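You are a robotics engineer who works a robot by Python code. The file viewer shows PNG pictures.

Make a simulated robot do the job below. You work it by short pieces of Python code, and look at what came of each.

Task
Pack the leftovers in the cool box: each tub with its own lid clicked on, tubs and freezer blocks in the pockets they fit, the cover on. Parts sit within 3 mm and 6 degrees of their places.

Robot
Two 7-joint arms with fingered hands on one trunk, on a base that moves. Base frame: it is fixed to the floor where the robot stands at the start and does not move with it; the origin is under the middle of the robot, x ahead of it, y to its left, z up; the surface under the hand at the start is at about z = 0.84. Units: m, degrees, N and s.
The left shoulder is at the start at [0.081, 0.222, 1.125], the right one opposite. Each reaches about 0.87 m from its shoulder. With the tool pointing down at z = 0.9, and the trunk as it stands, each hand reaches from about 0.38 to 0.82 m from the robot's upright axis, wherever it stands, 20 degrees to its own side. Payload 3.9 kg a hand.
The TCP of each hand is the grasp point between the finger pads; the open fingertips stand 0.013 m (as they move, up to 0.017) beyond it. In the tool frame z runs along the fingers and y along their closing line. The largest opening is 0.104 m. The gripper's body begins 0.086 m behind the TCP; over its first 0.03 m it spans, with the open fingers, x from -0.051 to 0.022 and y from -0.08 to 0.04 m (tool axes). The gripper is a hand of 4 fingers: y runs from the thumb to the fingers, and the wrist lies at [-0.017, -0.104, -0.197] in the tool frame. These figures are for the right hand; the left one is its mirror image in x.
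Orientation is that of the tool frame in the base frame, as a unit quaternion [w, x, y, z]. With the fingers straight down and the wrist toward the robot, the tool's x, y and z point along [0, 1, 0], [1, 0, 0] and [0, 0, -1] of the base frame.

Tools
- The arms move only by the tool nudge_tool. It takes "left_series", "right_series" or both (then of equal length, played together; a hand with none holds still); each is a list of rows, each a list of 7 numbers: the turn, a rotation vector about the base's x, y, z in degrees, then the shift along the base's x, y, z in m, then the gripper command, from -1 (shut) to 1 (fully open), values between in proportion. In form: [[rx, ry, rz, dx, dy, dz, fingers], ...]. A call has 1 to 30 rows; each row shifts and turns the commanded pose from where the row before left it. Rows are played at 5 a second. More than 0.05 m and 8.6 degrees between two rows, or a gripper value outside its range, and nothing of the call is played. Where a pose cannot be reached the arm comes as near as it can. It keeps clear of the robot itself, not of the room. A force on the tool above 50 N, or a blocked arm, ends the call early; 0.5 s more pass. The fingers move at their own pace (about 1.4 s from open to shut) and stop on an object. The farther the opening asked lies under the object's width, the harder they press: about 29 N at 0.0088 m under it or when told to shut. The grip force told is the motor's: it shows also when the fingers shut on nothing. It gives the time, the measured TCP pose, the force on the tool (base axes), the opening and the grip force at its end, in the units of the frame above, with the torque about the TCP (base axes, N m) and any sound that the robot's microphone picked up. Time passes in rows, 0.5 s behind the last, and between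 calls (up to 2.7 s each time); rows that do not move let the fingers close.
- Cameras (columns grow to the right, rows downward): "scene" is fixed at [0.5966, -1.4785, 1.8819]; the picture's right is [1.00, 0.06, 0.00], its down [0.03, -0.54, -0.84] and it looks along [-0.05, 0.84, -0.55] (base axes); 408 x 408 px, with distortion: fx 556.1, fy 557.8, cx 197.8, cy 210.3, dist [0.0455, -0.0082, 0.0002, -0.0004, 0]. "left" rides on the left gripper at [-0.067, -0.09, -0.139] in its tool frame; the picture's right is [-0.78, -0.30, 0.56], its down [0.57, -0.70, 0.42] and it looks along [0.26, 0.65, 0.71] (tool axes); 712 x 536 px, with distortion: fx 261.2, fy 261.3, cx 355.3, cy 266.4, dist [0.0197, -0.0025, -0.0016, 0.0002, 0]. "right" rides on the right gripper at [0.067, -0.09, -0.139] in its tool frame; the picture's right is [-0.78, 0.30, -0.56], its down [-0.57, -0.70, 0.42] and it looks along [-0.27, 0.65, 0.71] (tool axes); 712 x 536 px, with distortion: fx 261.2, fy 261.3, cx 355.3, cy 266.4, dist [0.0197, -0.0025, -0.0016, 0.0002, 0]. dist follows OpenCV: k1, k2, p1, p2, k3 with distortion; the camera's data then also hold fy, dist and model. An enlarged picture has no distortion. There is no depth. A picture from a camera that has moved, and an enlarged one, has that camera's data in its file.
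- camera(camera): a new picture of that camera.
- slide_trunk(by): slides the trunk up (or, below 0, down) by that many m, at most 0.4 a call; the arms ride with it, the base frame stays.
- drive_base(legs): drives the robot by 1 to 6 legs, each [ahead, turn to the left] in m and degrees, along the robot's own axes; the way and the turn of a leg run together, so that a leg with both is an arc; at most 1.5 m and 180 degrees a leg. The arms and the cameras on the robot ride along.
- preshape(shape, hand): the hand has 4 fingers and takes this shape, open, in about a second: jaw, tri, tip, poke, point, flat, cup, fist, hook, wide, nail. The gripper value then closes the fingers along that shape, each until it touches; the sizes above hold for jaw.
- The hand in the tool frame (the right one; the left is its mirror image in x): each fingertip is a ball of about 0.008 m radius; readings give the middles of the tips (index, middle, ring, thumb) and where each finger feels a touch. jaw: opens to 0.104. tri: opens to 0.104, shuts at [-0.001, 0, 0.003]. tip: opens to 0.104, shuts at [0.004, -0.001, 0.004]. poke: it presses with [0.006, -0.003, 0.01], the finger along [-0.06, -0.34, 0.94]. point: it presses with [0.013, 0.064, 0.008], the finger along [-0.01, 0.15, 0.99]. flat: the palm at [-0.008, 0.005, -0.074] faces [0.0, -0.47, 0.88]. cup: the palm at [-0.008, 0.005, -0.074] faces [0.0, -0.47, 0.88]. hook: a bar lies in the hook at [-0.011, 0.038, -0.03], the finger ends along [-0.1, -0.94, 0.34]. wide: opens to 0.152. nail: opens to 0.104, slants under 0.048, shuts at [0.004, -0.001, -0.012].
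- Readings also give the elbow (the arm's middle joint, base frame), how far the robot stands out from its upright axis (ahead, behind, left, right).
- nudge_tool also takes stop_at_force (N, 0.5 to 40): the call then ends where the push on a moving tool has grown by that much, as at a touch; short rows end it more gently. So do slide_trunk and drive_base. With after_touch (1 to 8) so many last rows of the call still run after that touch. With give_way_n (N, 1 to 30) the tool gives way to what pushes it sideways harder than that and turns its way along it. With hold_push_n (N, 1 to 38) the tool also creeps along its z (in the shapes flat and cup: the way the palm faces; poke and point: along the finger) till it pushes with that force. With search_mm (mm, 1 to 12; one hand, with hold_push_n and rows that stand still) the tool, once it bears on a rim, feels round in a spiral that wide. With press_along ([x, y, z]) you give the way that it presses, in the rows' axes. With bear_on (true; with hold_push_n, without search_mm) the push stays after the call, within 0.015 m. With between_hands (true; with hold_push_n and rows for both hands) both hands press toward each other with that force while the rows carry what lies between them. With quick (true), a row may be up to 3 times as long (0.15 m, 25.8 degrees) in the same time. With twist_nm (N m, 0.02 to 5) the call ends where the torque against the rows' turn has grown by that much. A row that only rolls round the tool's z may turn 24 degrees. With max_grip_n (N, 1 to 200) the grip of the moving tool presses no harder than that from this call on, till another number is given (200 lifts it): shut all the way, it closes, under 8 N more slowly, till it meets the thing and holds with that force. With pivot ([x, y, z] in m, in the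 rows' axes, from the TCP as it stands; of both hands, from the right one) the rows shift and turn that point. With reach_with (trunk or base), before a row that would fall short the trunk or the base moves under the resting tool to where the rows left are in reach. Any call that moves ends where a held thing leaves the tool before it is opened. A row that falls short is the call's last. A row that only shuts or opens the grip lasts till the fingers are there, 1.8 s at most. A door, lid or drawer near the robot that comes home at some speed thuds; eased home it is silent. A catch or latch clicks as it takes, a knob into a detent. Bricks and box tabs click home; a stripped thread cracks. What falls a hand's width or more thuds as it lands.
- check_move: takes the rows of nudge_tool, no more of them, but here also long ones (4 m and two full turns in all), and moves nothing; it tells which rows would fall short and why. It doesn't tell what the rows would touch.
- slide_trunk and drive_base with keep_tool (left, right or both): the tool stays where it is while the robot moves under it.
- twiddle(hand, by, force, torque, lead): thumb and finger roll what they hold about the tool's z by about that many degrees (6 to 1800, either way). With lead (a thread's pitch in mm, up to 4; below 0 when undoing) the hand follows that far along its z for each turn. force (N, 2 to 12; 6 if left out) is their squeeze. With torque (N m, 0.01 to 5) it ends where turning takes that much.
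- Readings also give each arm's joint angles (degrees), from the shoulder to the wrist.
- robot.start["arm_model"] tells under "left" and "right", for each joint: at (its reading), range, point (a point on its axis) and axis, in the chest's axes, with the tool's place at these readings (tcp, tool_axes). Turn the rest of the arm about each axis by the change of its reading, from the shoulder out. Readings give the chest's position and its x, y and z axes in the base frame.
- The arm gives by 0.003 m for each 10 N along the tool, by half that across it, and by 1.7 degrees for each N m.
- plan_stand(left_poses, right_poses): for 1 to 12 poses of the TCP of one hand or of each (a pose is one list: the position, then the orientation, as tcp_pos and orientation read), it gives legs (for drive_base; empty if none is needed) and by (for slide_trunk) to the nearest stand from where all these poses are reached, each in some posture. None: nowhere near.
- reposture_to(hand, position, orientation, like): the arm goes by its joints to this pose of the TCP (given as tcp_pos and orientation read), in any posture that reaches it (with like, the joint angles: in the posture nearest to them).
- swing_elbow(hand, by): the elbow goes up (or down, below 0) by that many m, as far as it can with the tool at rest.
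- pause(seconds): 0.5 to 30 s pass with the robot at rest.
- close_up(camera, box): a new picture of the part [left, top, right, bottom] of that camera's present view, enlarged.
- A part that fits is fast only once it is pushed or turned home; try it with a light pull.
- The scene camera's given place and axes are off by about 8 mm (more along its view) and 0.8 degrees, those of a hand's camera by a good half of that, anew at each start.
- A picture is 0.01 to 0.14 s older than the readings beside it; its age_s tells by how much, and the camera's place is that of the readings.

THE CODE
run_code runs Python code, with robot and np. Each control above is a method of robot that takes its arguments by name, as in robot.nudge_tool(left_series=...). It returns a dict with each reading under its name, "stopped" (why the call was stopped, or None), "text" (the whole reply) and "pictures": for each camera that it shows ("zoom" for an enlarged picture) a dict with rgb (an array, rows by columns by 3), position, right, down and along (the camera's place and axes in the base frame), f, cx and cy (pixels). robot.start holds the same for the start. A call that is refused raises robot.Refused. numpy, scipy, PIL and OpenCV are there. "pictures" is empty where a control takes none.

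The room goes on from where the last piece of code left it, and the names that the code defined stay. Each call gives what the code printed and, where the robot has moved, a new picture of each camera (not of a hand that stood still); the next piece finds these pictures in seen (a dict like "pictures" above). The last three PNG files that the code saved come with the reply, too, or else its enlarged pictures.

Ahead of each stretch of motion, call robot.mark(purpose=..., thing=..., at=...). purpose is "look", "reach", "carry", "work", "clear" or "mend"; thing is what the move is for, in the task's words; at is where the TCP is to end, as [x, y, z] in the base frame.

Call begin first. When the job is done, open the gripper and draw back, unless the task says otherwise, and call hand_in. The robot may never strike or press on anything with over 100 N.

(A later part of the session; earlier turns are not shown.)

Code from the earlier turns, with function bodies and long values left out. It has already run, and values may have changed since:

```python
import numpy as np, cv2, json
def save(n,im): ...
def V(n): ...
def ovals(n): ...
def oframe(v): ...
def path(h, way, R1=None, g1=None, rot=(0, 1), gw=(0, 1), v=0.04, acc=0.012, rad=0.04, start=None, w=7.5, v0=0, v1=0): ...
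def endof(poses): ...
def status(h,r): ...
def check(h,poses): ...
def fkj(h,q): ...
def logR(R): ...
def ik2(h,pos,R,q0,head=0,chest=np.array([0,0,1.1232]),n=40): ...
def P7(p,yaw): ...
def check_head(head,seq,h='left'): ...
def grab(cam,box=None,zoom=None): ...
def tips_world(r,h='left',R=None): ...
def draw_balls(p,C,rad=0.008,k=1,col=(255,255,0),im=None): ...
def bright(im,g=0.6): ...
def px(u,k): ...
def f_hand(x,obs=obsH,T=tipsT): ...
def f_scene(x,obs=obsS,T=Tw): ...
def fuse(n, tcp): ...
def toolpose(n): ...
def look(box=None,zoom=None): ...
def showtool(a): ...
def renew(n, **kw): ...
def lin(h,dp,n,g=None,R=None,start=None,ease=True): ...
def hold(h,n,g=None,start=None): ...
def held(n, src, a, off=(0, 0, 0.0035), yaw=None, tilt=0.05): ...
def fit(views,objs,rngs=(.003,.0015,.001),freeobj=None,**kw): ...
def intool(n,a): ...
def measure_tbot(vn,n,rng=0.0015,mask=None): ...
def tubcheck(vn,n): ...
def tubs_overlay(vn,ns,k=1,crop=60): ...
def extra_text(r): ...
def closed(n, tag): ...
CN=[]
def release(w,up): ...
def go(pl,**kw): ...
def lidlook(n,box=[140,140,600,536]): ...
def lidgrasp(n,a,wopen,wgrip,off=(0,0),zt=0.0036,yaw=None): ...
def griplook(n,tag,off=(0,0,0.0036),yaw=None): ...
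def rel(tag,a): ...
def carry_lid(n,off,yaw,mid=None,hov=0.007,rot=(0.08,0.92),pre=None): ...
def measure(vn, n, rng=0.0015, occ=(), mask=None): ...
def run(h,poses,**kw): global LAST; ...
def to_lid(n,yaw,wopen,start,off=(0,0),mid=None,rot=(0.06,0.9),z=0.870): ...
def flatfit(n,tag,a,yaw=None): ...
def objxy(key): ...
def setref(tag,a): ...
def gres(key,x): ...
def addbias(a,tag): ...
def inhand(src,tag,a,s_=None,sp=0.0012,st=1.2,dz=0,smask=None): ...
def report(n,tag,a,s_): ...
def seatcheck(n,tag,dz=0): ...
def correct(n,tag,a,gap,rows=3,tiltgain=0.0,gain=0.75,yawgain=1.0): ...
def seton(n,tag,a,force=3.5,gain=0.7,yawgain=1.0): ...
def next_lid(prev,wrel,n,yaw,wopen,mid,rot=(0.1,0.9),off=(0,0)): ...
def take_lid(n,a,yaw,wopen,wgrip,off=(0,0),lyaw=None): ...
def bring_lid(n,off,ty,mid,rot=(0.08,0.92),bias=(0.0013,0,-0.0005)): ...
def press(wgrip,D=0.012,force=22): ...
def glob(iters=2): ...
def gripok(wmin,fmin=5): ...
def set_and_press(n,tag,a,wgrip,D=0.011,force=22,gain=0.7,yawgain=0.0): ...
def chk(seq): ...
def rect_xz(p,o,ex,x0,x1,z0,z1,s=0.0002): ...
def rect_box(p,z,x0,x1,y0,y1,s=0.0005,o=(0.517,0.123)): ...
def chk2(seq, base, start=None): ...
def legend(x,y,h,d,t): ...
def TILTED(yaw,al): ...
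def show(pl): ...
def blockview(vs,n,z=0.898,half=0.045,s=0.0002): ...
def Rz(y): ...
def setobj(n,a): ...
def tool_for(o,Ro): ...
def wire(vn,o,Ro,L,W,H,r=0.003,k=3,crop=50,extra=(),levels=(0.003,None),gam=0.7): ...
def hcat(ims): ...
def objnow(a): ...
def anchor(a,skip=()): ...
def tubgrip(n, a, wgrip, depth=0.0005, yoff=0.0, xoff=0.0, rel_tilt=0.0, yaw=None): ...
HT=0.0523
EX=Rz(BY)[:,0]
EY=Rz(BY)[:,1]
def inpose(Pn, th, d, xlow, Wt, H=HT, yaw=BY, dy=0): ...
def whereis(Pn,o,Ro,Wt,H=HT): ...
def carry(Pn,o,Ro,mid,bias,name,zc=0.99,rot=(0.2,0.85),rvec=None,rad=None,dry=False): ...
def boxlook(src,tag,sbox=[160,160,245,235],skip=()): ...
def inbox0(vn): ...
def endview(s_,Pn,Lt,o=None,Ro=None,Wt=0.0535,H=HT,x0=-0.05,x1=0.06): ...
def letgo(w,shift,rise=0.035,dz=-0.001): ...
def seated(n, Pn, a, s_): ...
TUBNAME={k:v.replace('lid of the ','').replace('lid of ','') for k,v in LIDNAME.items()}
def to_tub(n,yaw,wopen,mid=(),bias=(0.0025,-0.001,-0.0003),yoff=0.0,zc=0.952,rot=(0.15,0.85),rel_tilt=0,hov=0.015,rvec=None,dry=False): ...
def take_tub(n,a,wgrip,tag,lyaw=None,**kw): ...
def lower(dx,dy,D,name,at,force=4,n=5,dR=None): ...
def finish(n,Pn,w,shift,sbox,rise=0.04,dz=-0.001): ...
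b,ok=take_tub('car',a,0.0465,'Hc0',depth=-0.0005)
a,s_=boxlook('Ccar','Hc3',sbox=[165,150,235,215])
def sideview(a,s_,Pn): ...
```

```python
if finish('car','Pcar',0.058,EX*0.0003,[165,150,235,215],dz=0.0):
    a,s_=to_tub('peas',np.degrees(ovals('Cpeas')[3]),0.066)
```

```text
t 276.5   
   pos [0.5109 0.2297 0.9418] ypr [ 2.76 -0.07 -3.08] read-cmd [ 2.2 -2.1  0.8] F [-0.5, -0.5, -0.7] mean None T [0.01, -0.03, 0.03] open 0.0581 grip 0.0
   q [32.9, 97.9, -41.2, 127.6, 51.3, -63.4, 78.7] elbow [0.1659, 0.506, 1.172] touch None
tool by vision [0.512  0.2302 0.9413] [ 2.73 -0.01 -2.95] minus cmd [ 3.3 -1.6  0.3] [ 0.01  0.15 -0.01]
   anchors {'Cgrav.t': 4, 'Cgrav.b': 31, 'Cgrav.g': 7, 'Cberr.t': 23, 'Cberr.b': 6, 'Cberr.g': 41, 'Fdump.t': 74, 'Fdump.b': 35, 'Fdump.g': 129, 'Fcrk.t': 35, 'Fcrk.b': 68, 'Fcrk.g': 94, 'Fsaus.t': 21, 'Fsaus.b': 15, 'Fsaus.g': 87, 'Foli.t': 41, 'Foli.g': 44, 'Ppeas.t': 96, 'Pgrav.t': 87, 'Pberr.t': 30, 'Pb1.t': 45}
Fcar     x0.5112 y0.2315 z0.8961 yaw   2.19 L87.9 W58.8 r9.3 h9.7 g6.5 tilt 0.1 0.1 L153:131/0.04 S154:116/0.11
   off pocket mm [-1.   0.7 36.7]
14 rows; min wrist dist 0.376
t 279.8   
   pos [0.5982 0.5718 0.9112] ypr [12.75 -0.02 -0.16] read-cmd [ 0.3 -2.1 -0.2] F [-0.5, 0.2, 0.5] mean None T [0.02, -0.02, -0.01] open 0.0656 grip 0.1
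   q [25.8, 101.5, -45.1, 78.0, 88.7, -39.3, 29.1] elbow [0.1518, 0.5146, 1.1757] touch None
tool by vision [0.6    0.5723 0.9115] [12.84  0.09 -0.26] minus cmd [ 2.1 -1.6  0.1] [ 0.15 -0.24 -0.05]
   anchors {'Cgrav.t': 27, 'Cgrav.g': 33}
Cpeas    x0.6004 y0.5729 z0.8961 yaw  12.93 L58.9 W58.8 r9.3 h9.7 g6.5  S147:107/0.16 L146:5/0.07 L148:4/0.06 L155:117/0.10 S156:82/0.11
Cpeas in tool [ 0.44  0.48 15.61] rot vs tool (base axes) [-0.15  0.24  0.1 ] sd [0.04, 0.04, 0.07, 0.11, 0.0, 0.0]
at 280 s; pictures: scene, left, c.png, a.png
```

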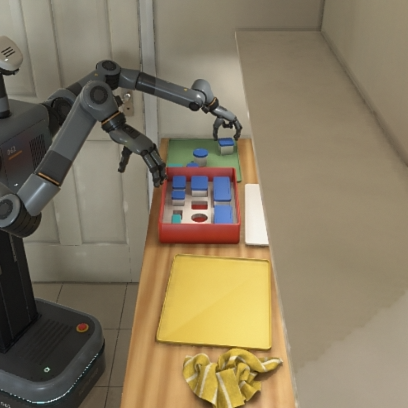

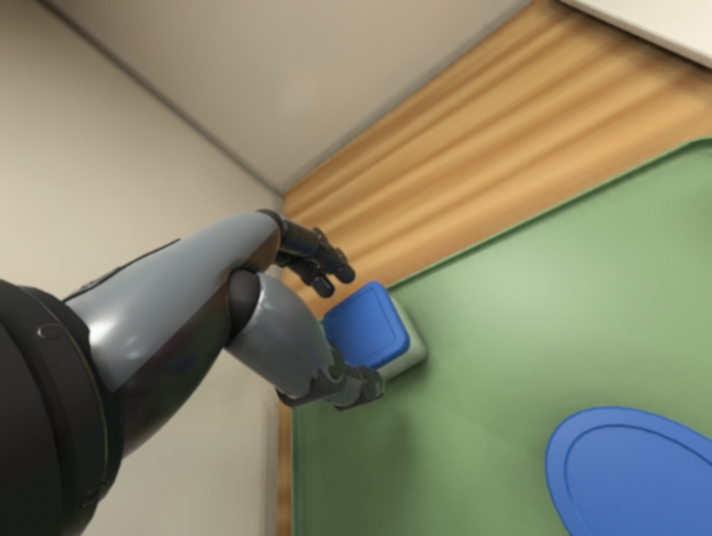

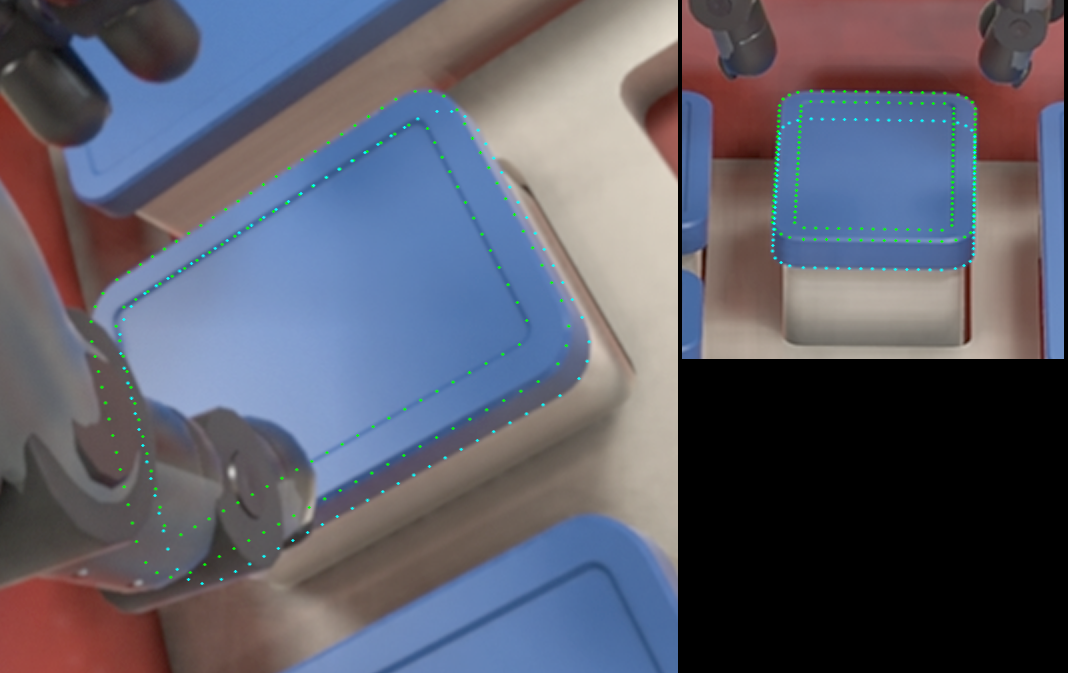

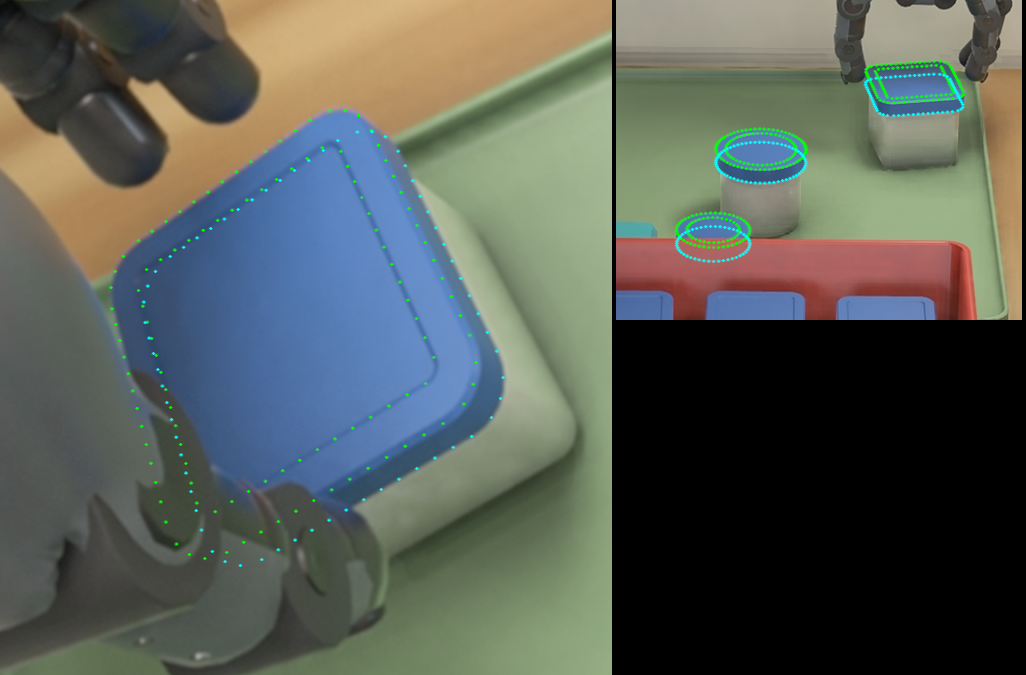

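```python
b,ok=take_tub('peas',a,0.0470,'Hp0',depth=-0.0007,xoff=0.0003)
if ok:
    CN.remove('Cpeas')
    o,Ro=inpose('Ppeas',2.7,-0.005,0.0014,0.0535)
    r=carry('Ppeas',o,Ro,[],[0.0024,-0.0014,-0.0002],TUBNAME['peas'],rot=(0.2,0.8)); gripok(0.045)
    if r:
        a,s_=boxlook('Cpeas','Hp2',sbox=[165,160,235,225])
        whereis('Ppeas',*oframe(ovals('Hp2')),0.0535); whereis('Ppeas',*objnow(a),0.0535)
        save('c.png',hcat([wire(a,*oframe(ovals('Hp2')),.0535,.0535,HT,r=.0064,extra=['Ppeas'],k=2,levels=(0.0097,None)),endview(s_,'Ppeas',0.0535,*oframe(ovals('Hp2')),Wt=0.0535,x0=-0.06,x1=0.06)]))
```

```text
shift mm [  0.5   0.3 -14.9]
t 282.5   
   pos [0.6006 0.5726 0.8963] ypr [12.75 -0.02 -0.16] read-cmd [ 2.2 -1.5 -0.2] F [-0.1, -0.4, -0.6] mean [-0.14, -0.23, -0.14] T [-0.05, -0.04, 0.03] open 0.0509 grip 11.6
   q [25.3, 100.0, -45.6, 77.3, 87.3, -38.1, 29.8] elbow [0.1524, 0.5162, 1.1686] touch [[-0.0094, 0.0287, 0.0035], [0.0105, 0.0288, 0.0038], None, [0.0006, -0.0299, 0.003]]
grip ok
tool by vision [0.6011 0.5725 0.8959] [12.85 -0.   -0.1 ] minus cmd [ 2.8 -1.7 -0.6] [ 0.13 -0.27 -0.11]
   anchors {'Cgrav.t': 21, 'Cgrav.g': 29}
Hp0      x0.6006 y0.5732 z0.8961 yaw  12.72 L58.9 W58.8 r9.3 h9.7 g6.5  L157:95/0.01
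Hp0 in tool [ 0.85 -0.36 -0.25] rot vs tool (base axes) [-0.02  0.1  -0.13] sd [0.26, 0.24, 0.0, 0.3, 0.0, 0.0]
21 rows; min wrist dist 0.396 target [0.5152 0.1349 0.9176] [ 2.88 -0.01 -2.8 ]
t 287.2   
   pos [0.5152 0.1333 0.9181] ypr [ 2.59  0.18 -2.68] read-cmd [ 2.4 -3.   0.3] F [0.3, -0.1, -1.0] mean None T [-0.03, 0.0, 0.0] open 0.0519 grip 16.7
   q [43.9, 75.8, -49.3, 122.3, 41.5, -79.3, 81.7] elbow [0.2312, 0.4563, 1.0942] touch [[-0.0097, 0.0285, 0.0038], [0.0114, 0.0289, 0.0037], None, [-0.0004, -0.0303, 0.0028]]
grip ok
tool by vision [0.515  0.1344 0.9178] [ 2.73  0.2  -2.58] minus cmd [ 2.3 -1.9 -0. ] [ 0.2   0.23 -0.14]
   anchors {'Fdump.t': 15, 'Fdump.b': 20, 'Fdump.g': 33, 'Fcrk.t': 89, 'Fcrk.b': 51, 'Fcrk.g': 131, 'Fsaus.t': 20, 'Fsaus.g': 50, 'Foli.t': 8, 'Foli.b': 16, 'Foli.g': 52, 'Fcar.t': 31, 'Fcar.g': 38, 'Ppeas.t': 31, 'Pgrav.t': 87, 'Pberr.t': 66, 'Pb1.t': 80}
hand only: Hp2 in tool [ 0.65 -0.75 -0.24] rot vs tool (base axes) [-0.13  0.23  0.3 ] sd [0.48, 0.29, 0.77, 0.35, 0.62, 0.61]
Hp2      x0.5143 y0.1351 z0.9179 yaw   2.96 L58.9 W58.8 r9.3 h9.7 g6.5 tilt 0.1 -2.5 L158:86/0.01 S159:58/0.14
Hp2 in tool [ 0.67 -0.68 -0.13] rot vs tool (base axes) [-0.26  0.11  0.22] sd [0.13, 0.11, 0.21, 0.28, 0.43, 0.4]
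   near bottom edge: inside by 0.7  along -0.8  height 5.2
   far bottom edge: inside by 1.4  along -0.6  height 7.5
   lean toward robot 2.5, along 0.0, yaw off 0.21
   near bottom edge: inside by 1.1  along -0.3  height 5.3
   far bottom edge: inside by 1.1  along -0.4  height 7.6
   lean toward robot 2.5, along -0.2, yaw off -0.15
at 287 s; pictures: scene, left, a.png, b.png, c.png
```

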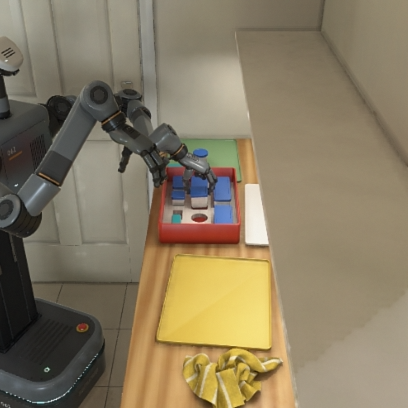

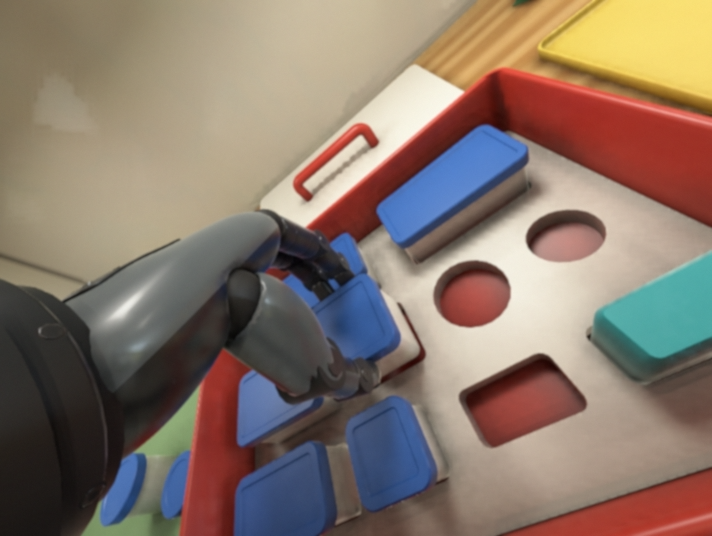

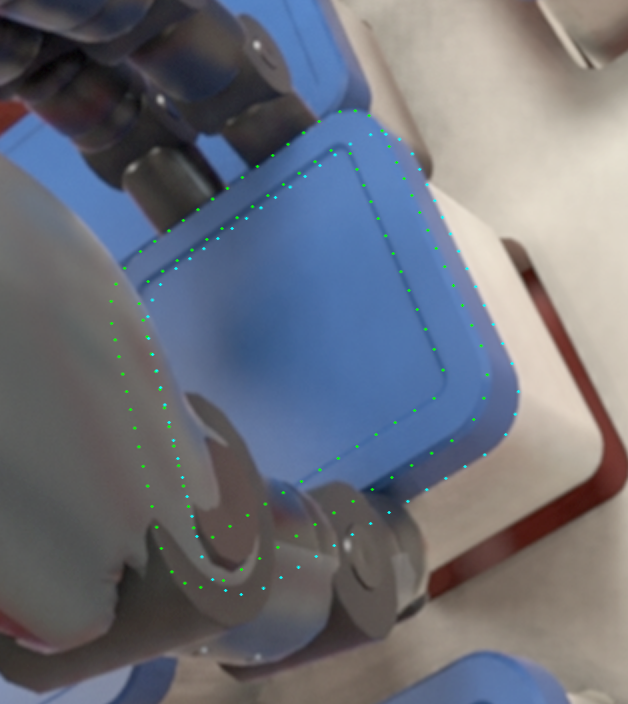

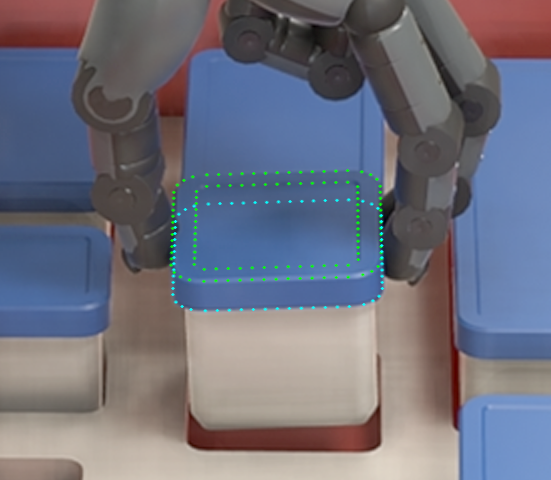

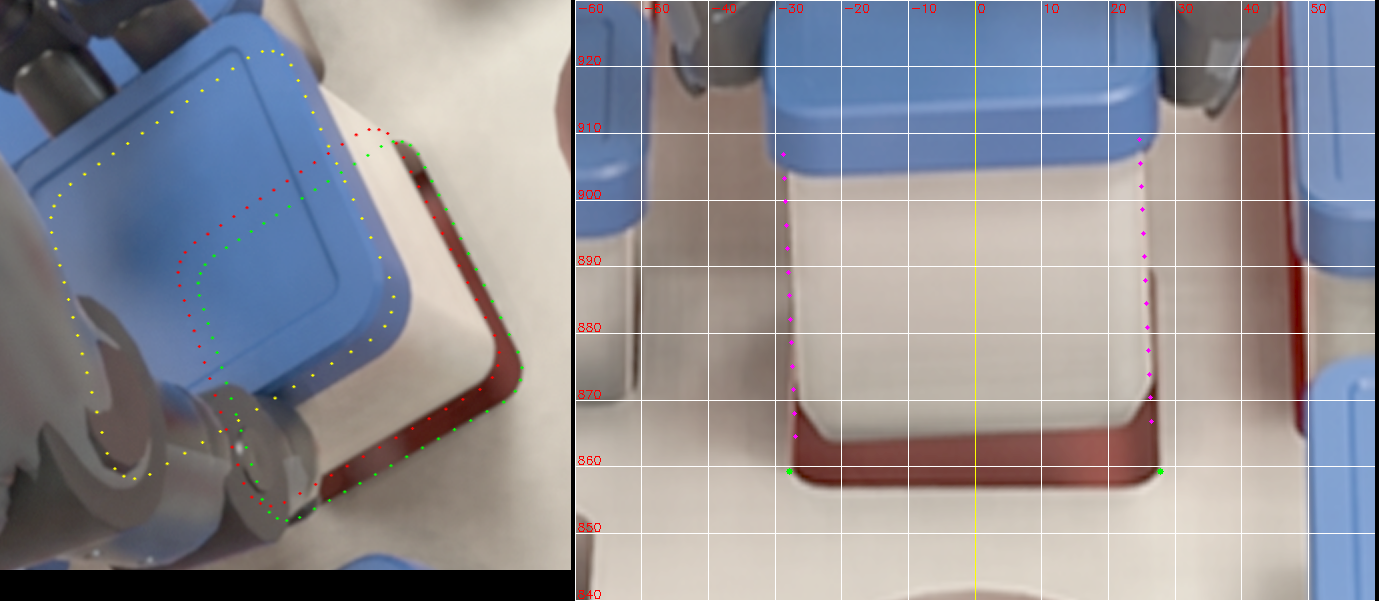

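```python
def depth_in(Pn,tag,H=HT):
    o,Ro=oframe(ovals(tag)); return ovals(Pn)[2]-(o-Ro[:,2]*H)[2]
r=lower(0.0003,0.0001,0.0172,TUBNAME['peas'],[0.515,0.135,0.901])
a,s_=boxlook('Cpeas','Hp3',sbox=[165,160,235,225])
whereis('Ppeas',*oframe(ovals('Hp3')),0.0535); print('depth',depth_in('Ppeas','Hp3'))
if not r['stopped'] and depth_in('Ppeas','Hp3')>0.008 and abs(r['left_force'][2])<3:
    if finish('peas','Ppeas',0.058,EX*0.0005,[165,160,235,225],dz=0.0):
        a,s_=to_tub('grav',2.75,0.066)
```

```text
t 288.7   
   pos [0.5142 0.1343 0.9012] ypr [ 2.59  0.18 -2.68] read-cmd [ 1.1 -2.2  0.6] F [-0.1, -0.1, -1.5] mean None T [-0.01, -0.02, -0.03] open 0.0518 grip 16.6
   q [42.5, 74.9, -50.4, 121.5, 39.2, -78.0, 82.3] elbow [0.2301, 0.4528, 1.084] touch [[-0.0097, 0.0292, 0.0045], [0.0108, 0.0287, 0.0038], None, [-0.0001, -0.0303, 0.003]]
tool by vision [0.5156 0.1347 0.9011] [ 2.73  0.19 -2.54] minus cmd [ 2.5 -1.7  0.5] [ 0.19  0.27 -0.13]
   anchors {'Fdump.t': 13, 'Fdump.b': 20, 'Fdump.g': 25, 'Fcrk.t': 93, 'Fcrk.b': 51, 'Fcrk.g': 55, 'Fsaus.t': 20, 'Fsaus.b': 4, 'Fsaus.g': 36, 'Foli.t': 9, 'Foli.b': 16, 'Foli.g': 52, 'Fcar.t': 35, 'Fcar.g': 50, 'Ppeas.t': 26, 'Pgrav.t': 87, 'Pberr.t': 66, 'Pb1.t': 80}
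hand only: Hp3 in tool [ 0.3  -0.83 -0.26] rot vs tool (base axes) [-0.12  0.12  0.86] sd [0.47, 0.28, 0.75, 0.35, 0.54, 0.6]
Hp3      x0.5149 y0.1351 z0.9011 yaw   3.56 L58.9 W58.8 r9.3 h9.7 g6.5 tilt 0.2 -2.5 L160:95/0.02 S161:47/0.17
Hp3 in tool [ 0.36 -0.72 -0.09] rot vs tool (base axes) [-0.15  0.01  0.82] sd [0.15, 0.11, 0.24, 0.28, 0.45, 0.4]
   near bottom edge: inside by 1.3  along -1.0  height -11.6
   far bottom edge: inside by 0.8  along -0.3  height -9.3
   lean toward robot 2.5, along -0.1, yaw off 0.81
depth 0.010456776138810575
t 291.1   
   pos [0.5148 0.1333 0.9404] ypr [ 2.59  0.18 -2.68] read-cmd [ 1.2 -3.2 -0.2] F [0.5, -0.2, -0.4] mean None T [-0.02, -0.01, -0.02] open 0.0589 grip 0.0
   q [45.8, 76.6, -48.1, 122.7, 44.3, -80.8, 80.7] elbow [0.233, 0.4552, 1.1026] touch None
tool by vision [0.5154 0.1336 0.9404] [ 2.71  0.18 -2.56] minus cmd [ 1.8 -2.8 -0.2] [ 0.18  0.25 -0.16]
   anchors {'Cberr.t': 6, 'Cberr.g': 10, 'Fdump.t': 14, 'Fdump.b': 39, 'Fdump.g': 41, 'Fcrk.t': 90, 'Fcrk.b': 51, 'Fcrk.g': 136, 'Fsaus.t': 19, 'Fsaus.b': 5, 'Fsaus.g': 57, 'Foli.t': 9, 'Foli.b': 16, 'Foli.g': 51, 'Fcar.t': 26, 'Fcar.g': 39, 'Pgrav.t': 87, 'Pberr.t': 66, 'Pb1.t': 80}
Fpeas    x0.5164 y0.1348 z0.8960 yaw   3.26 L58.9 W58.8 r9.3 h9.7 g6.5 tilt -0.2 0.2 L162:128/0.09 S163:92/0.19
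   off pocket mm [-0.5 -1.  36.7]
13 rows; min wrist dist 0.379
t 294.2   
   pos [0.5001 0.466  0.9116] ypr [ 2.92 -0.17 -0.32] read-cmd [ 0.4 -0.7  0.4] F [0.2, 0.0, 0.3] mean None T [-0.02, -0.01, 0.02] open 0.0659 grip 0.0
   q [24.6, 126.2, -58.6, 115.7, 76.8, -20.7, 53.1] elbow [0.086, 0.5004, 1.2753] touch None
tool by vision [0.5015 0.4655 0.9117] [ 2.82 -0.09 -0.29] minus cmd [ 1.8 -1.2  0.5] [-0.08 -0.29  0.07]
   anchors {'Cberr.t': 39, 'Cberr.b': 12, 'Cberr.g': 51, 'Fdump.b': 11, 'Fcar.g': 28}
Cgrav    x0.5022 y0.4657 z0.8959 yaw  30.02 L58.7 W58.7 r9.3 h9.7 g6.5  L155:60/0.10 S156:66/0.11 L157:50/0.10 L164:122/0.10 S165:102/0.20
Cgrav in tool [ 0.13  0.81 15.78] rot vs tool (base axes) [ 0.04  0.32 27.14] sd [0.03, 0.03, 0.04, 0.0, 0.0, 0.0]
at 294 s; pictures: scene, left, b.png, c.png, a.png
```

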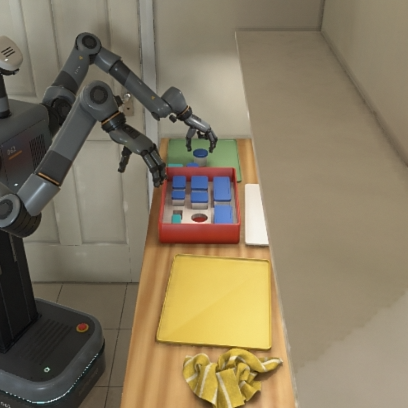

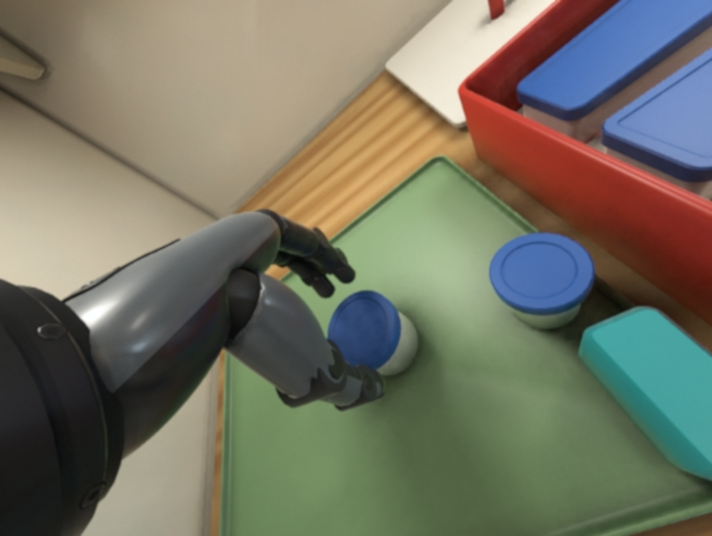

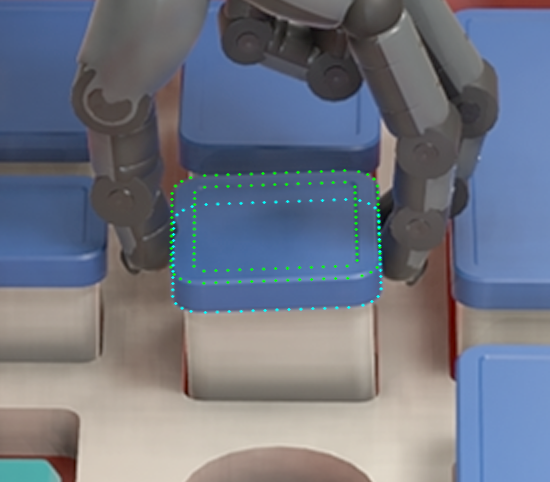

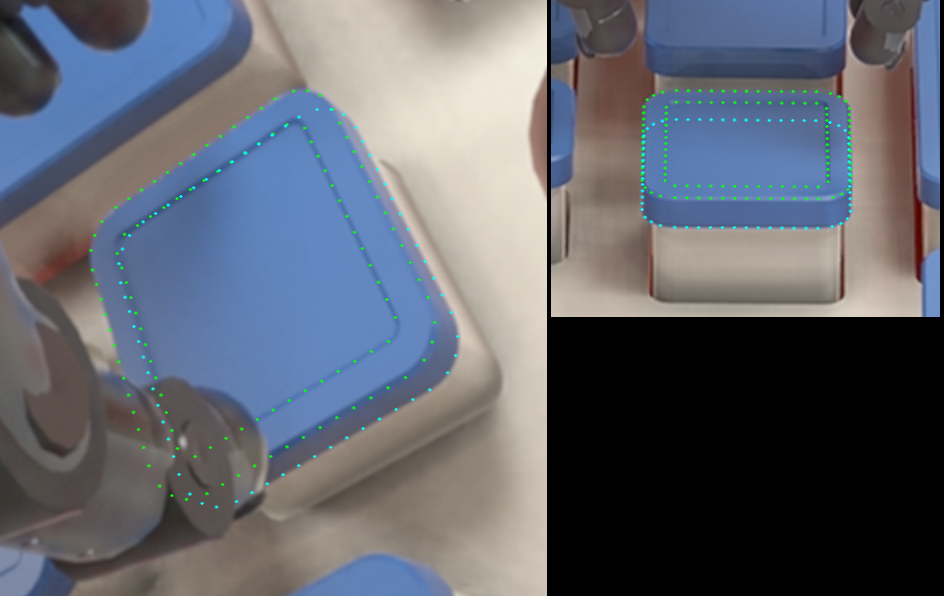

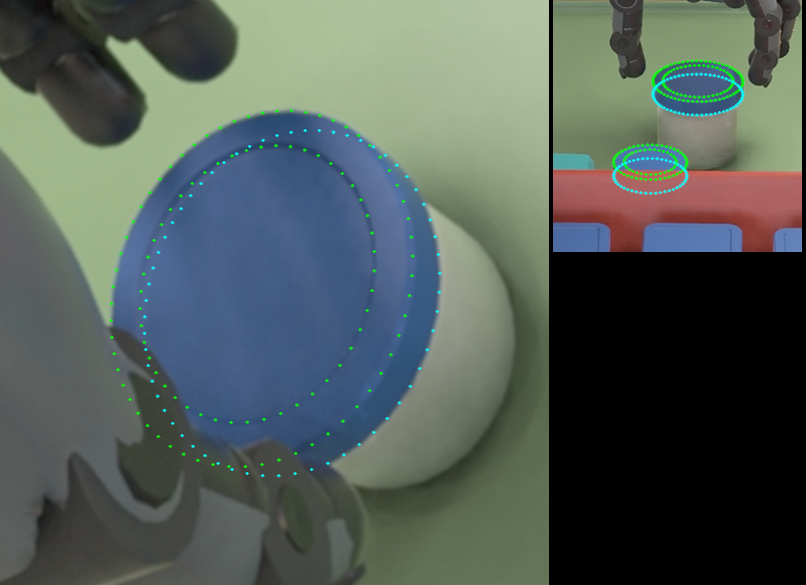

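```python
b,ok=take_tub('grav',a,0.0455,'Hg0',lyaw=2.75,yaw=2.75,depth=0.0,xoff=0.0005,yoff=0.0)
if ok:
    CN.remove('Cgrav')
    o,Ro=inpose('Pgrav',2.7,-0.005,0.0014,0.0533)
    r=carry('Pgrav',o,Ro,[],[0.0024,-0.0016,0.0],TUBNAME['grav'],rot=(0.2,0.8)); gripok(0.044)
    if r:
        a,s_=boxlook('Cgrav','Hg2',sbox=[165,170,235,235])
        whereis('Pgrav',*oframe(ovals('Hg2')),0.0533); whereis('Pgrav',*objnow(a),0.0533)
        save('c.png',endview(s_,'Pgrav',0.006,*oframe(ovals('Hg2')),Wt=0.0533,x0=-0.06,x1=0.06))
```

```text
shift mm [  0.9  -0.4 -15.8]
t 296.9   
   pos [0.5013 0.4642 0.8959] ypr [ 2.92 -0.16  0.17] read-cmd [ 0.8 -2.2  0.5] F [1.2, 0.8, -0.7] mean [0.36, -0.01, -0.24] T [-0.01, 0.02, 0.0] open 0.0497 grip 13.2
   q [23.8, 124.0, -59.2, 114.9, 73.0, -20.5, 55.8] elbow [0.0955, 0.5013, 1.2667] touch [[-0.0077, 0.0269, 0.0035], [0.0103, 0.0286, 0.0024], None, [0.0009, -0.0285, 0.0022]]
grip ok
tool by vision [0.5025 0.4643 0.8955] [ 2.92 -0.13  0.24] minus cmd [ 2.  -2.1  0.1] [-0.22  0.02  0.26]
   anchors {'Cberr.t': 41, 'Cberr.b': 12, 'Cberr.g': 51, 'Fcar.g': 17}
Hg0      x0.5029 y0.4662 z0.8959 yaw   2.75 L58.7 W58.7 r9.3 h9.7 g6.5  L166:81/0.09
Hg0 in tool [ 1.86  0.44 -0.56] rot vs tool (base axes) [ 0.18 -0.24 -0.16] sd [0.23, 0.17, 0.0, 0.0, 0.0, 0.0]
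20 rows; min wrist dist 0.386 target [0.5182 0.055  0.9173] [ 2.91 -0.17 -2.45]
t 301.4   
   pos [0.5171 0.0545 0.9165] ypr [ 2.84 -0.22 -2.27] read-cmd [ 1.3 -2.1 -0.8] F [0.0, 0.2, -0.8] mean None T [0.03, 0.0, -0.02] open 0.0491 grip 11.8
   q [51.4, 59.7, -53.8, 114.0, 36.9, -87.5, 83.4] elbow [0.2722, 0.3884, 1.064] touch [[-0.0077, 0.0274, 0.0027], [0.0107, 0.0284, 0.0035], None, [0.0013, -0.0286, 0.0027]]
grip ok
tool by vision [0.5181 0.0534 0.9166] [ 2.9  -0.2  -2.25] minus cmd [ 2.4 -3.2 -0.7] [-0.04  0.2  -0.01]
   anchors {'Fdump.t': 4, 'Fdump.b': 7, 'Fcrk.t': 52, 'Fcrk.b': 29, 'Fcrk.g': 86, 'Fsaus.t': 4, 'Fsaus.b': 5, 'Fsaus.g': 14, 'Foli.t': 19, 'Foli.b': 18, 'Foli.g': 29, 'Fcar.t': 17, 'Fcar.b': 5, 'Fcar.g': 43, 'Fpeas.t': 20, 'Fpeas.b': 5, 'Fpeas.g': 12, 'Pgrav.t': 37, 'Pberr.t': 66, 'Pb1.t': 72}
hand only: Hg2 in tool [ 2.16  0.34 -0.31] rot vs tool (base axes) [-0.32 -0.67 -0.17] sd [0.49, 0.28, 0.69, 0.0, 0.56, 0.66]
Hg2      x0.5181 y0.0555 z0.9173 yaw   2.74 L58.7 W58.7 r9.3 h9.7 g6.5 tilt -0.5 -3.0 L167:83/0.06 S168:64/0.17
Hg2 in tool [ 2.05  0.11 -0.68] rot vs tool (base axes) [-0.39 -0.73 -0.17] sd [0.14, 0.12, 0.18, 0.0, 0.36, 0.42]
   near bottom edge: inside by 1.2  along -2.0  height 4.3
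   far bottom edge: inside by 0.9  along -2.0  height 7.1
   lean toward robot 3.0, along 0.6, yaw off 0.00
   near bottom edge: inside by 1.1  along -1.7  height 4.4
   far bottom edge: inside by 1.0  along -1.7  height 6.7
   lean toward robot 2.5, along 0.0, yaw off -0.01
at 301 s; pictures: scene, left, a.png, b.png, c.png
```

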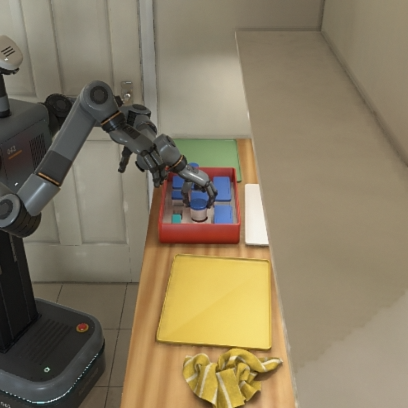

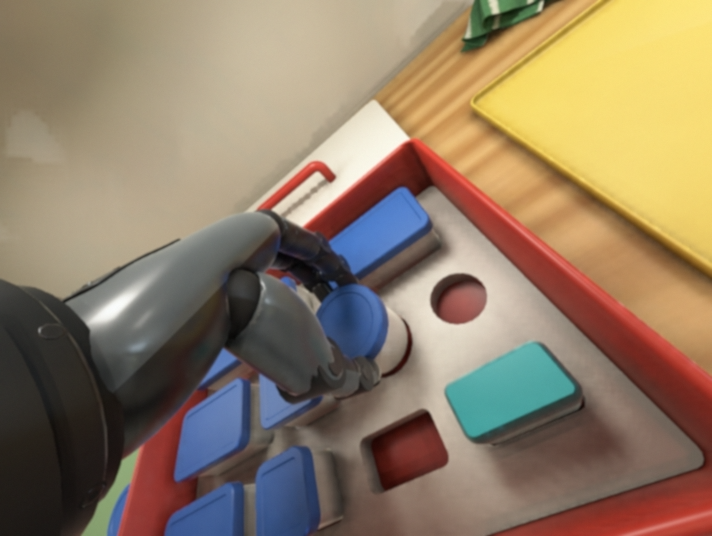

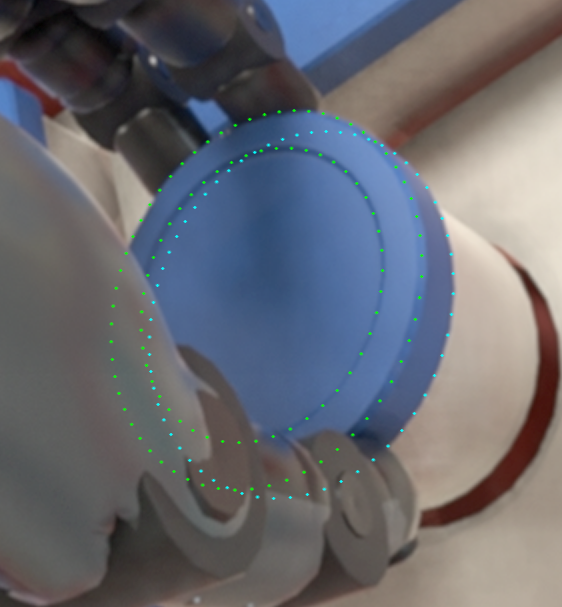

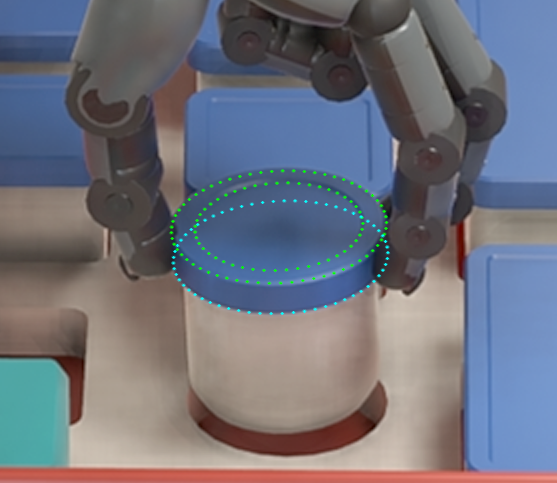

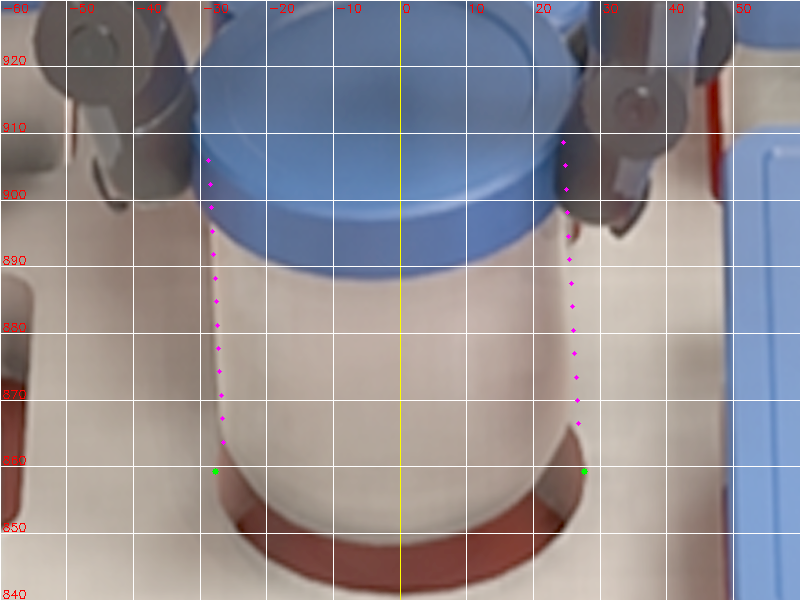

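```python
r=lower(0.0005,0.0009,0.0172,TUBNAME['grav'],[0.518,0.055,0.900])
a,s_=boxlook('Cgrav','Hg3',sbox=[165,170,235,235])
whereis('Pgrav',*oframe(ovals('Hg3')),0.0533); print('depth',depth_in('Pgrav','Hg3'))
if not r['stopped'] and depth_in('Pgrav','Hg3')>0.008 and abs(r['left_force'][2])<3:
    if finish('grav','Pgrav',0.058,-EX*0.0005,[165,170,235,235],dz=0.0):
        a,s_=to_tub('berr',-28,0.052,bias=(0.002,-0.001,0.0))
```

```text
t 303.0   
   pos [0.5185 0.0568 0.8988] ypr [ 2.84 -0.22 -2.27] read-cmd [ 2.3 -0.8 -1.3] F [-0.5, -0.5, -1.0] mean None T [0.0, 0.01, 0.02] open 0.0493 grip 12.1
   q [49.8, 59.5, -54.6, 113.5, 35.1, -85.8, 83.8] elbow [0.2706, 0.3896, 1.0592] touch [[-0.0081, 0.0273, 0.0031], [0.0099, 0.0281, 0.0022], None, [0.0018, -0.0288, 0.0016]]
tool by vision [0.5188 0.056  0.8997] [ 2.92 -0.11 -2.2 ] minus cmd [ 2.6 -1.6 -0.4] [0.04 0.26 0.01]
   anchors {'Fdump.t': 4, 'Fcrk.t': 58, 'Fcrk.b': 18, 'Fcrk.g': 55, 'Foli.t': 16, 'Foli.b': 15, 'Foli.g': 25, 'Fcar.t': 14, 'Fcar.b': 5, 'Fcar.g': 21, 'Fpeas.t': 14, 'Fpeas.g': 14, 'Pgrav.t': 23, 'Pberr.t': 66, 'Pb1.t': 66}
hand only: Hg3 in tool [ 2.65  0.4  -0.42] rot vs tool (base axes) [-0.6  -0.53 -0.17] sd [0.49, 0.29, 0.69, 0.0, 0.57, 0.66]
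Hg3      x0.5188 y0.0585 z0.9005 yaw   2.76 L58.7 W58.7 r9.3 h9.7 g6.5 tilt -0.8 -2.8 L169:80/0.08 S170:63/0.22
Hg3 in tool [ 2.52  0.08 -0.87] rot vs tool (base axes) [-0.84 -0.57 -0.18] sd [0.14, 0.13, 0.19, 0.0, 0.35, 0.4]
   near bottom edge: inside by 1.8  along 0.7  height -12.3
   far bottom edge: inside by 0.4  along 0.7  height -9.8
   lean toward robot 2.7, along 1.0, yaw off 0.03
depth 0.01103607194967271
t 305.7   
   pos [0.5175 0.0544 0.9413] ypr [ 2.92 -0.14 -2.51] read-cmd [ 1.8 -3.1  1.2] F [-0.3, -0.6, -0.3] mean None T [0.02, 0.0, 0.02] open 0.0582 grip 0.0
   q [52.6, 60.2, -51.3, 114.9, 39.2, -89.9, 82.0] elbow [0.2708, 0.3845, 1.0692] touch None
tool by vision [0.5173 0.0548 0.9408] [ 2.9  -0.17 -2.26] minus cmd [ 1.6 -2.8  0.8] [-0.01  0.2  -0.01]
   anchors {'Fdump.t': 21, 'Fdump.b': 15, 'Fdump.g': 44, 'Fcrk.t': 68, 'Fcrk.b': 52, 'Fcrk.g': 107, 'Fsaus.t': 15, 'Fsaus.b': 5, 'Fsaus.g': 31, 'Foli.t': 15, 'Foli.b': 16, 'Foli.g': 46, 'Fcar.t': 45, 'Fcar.b': 4, 'Fcar.g': 69, 'Fpeas.t': 4, 'Fpeas.g': 17, 'Pberr.t': 66, 'Pb1.t': 72}
Fgrav    x0.5213 y0.0582 z0.8960 yaw   2.75 L58.7 W58.7 r9.3 h9.7 g6.5 tilt -0.5 0.2 L171:120/0.09 S172:88/0.11
   off pocket mm [ 0.7  1.1 36.6]
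12 rows; min wrist dist 0.376
t 308.5   
   pos [0.4784 0.3513 0.9112] ypr [-28.15  -0.22  -0.14] read-cmd [ 1.8 -1.9  0.3] F [-0.3, -1.0, 0.4] mean None T [0.01, 0.01, 0.02] open 0.0528 grip 0.1
   q [24.0, 124.1, -47.6, 122.0, 104.8, -20.9, 8.8] elbow [0.0947, 0.4974, 1.2731] touch None
tool by vision [0.4796 0.3517 0.9108] [-28.03  -0.16  -0.08] minus cmd [ 3.  -1.5 -0.1] [-0.18  0.   -0.03]
   anchors {'Fdump.t': 10, 'Fdump.g': 15, 'Fsaus.t': 31, 'Fsaus.g': 88, 'Foli.t': 7, 'Foli.b': 15, 'Foli.g': 12, 'Fcar.t': 16, 'Fcar.g': 108, 'Fpeas.t': 7, 'Fpeas.b': 30, 'Fpeas.g': 16}
Cberr    x0.4786 y0.3522 z0.8959 yaw -31.98 L45.7 W45.7 r9.3 h9.7 g6.5  L164:102/0.09 S165:15/0.09 L166:104/0.08 L173:79/0.20 S174:48/0.20
Cberr in tool [-0.19 -0.79 15.26] rot vs tool (base axes) [ 0.15 -0.05 -3.94] sd [0.02, 0.02, 0.03, 0.0, 0.0, 0.0]
at 308 s; pictures: scene, left, b.png, c.png, a.png
```

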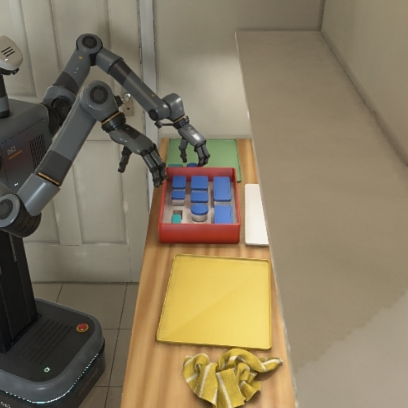

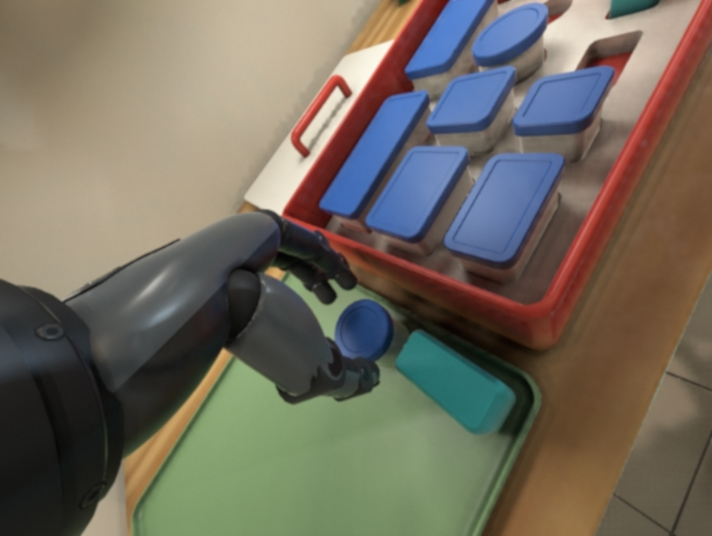

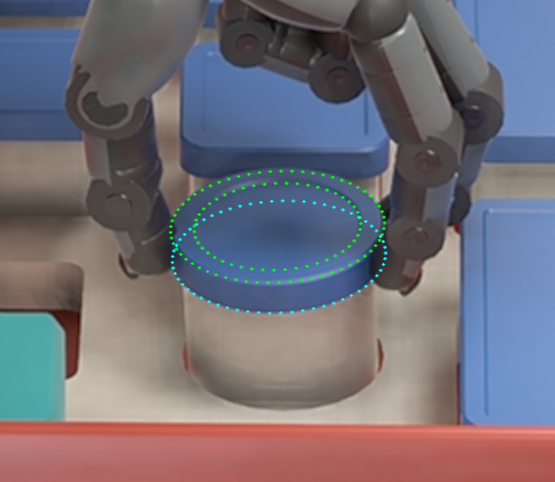

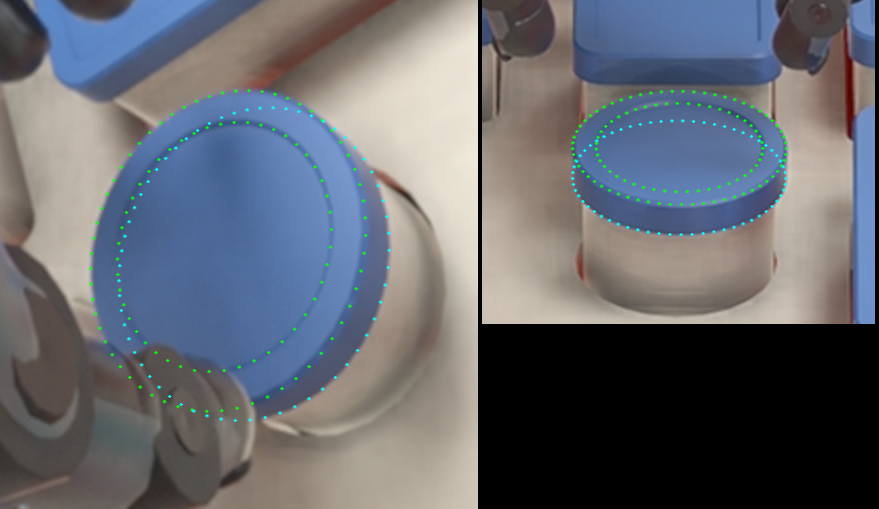

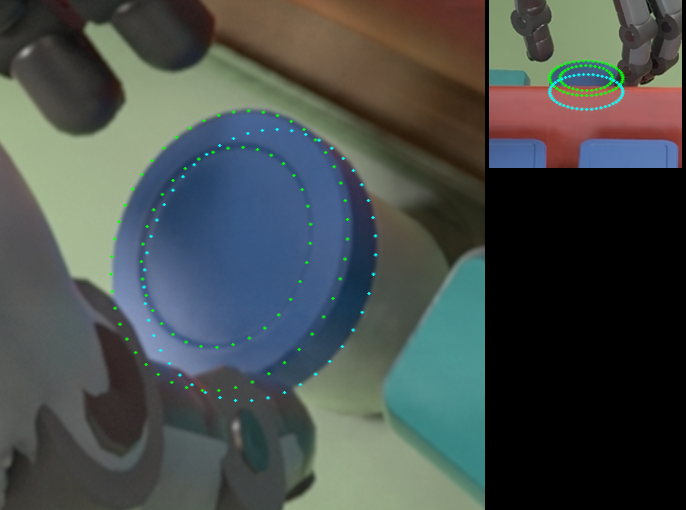

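```python
save('a.png',blockview(['L108','L166','L173'],'B1'))
```

```text
at 308 s; pictures: a.png
```

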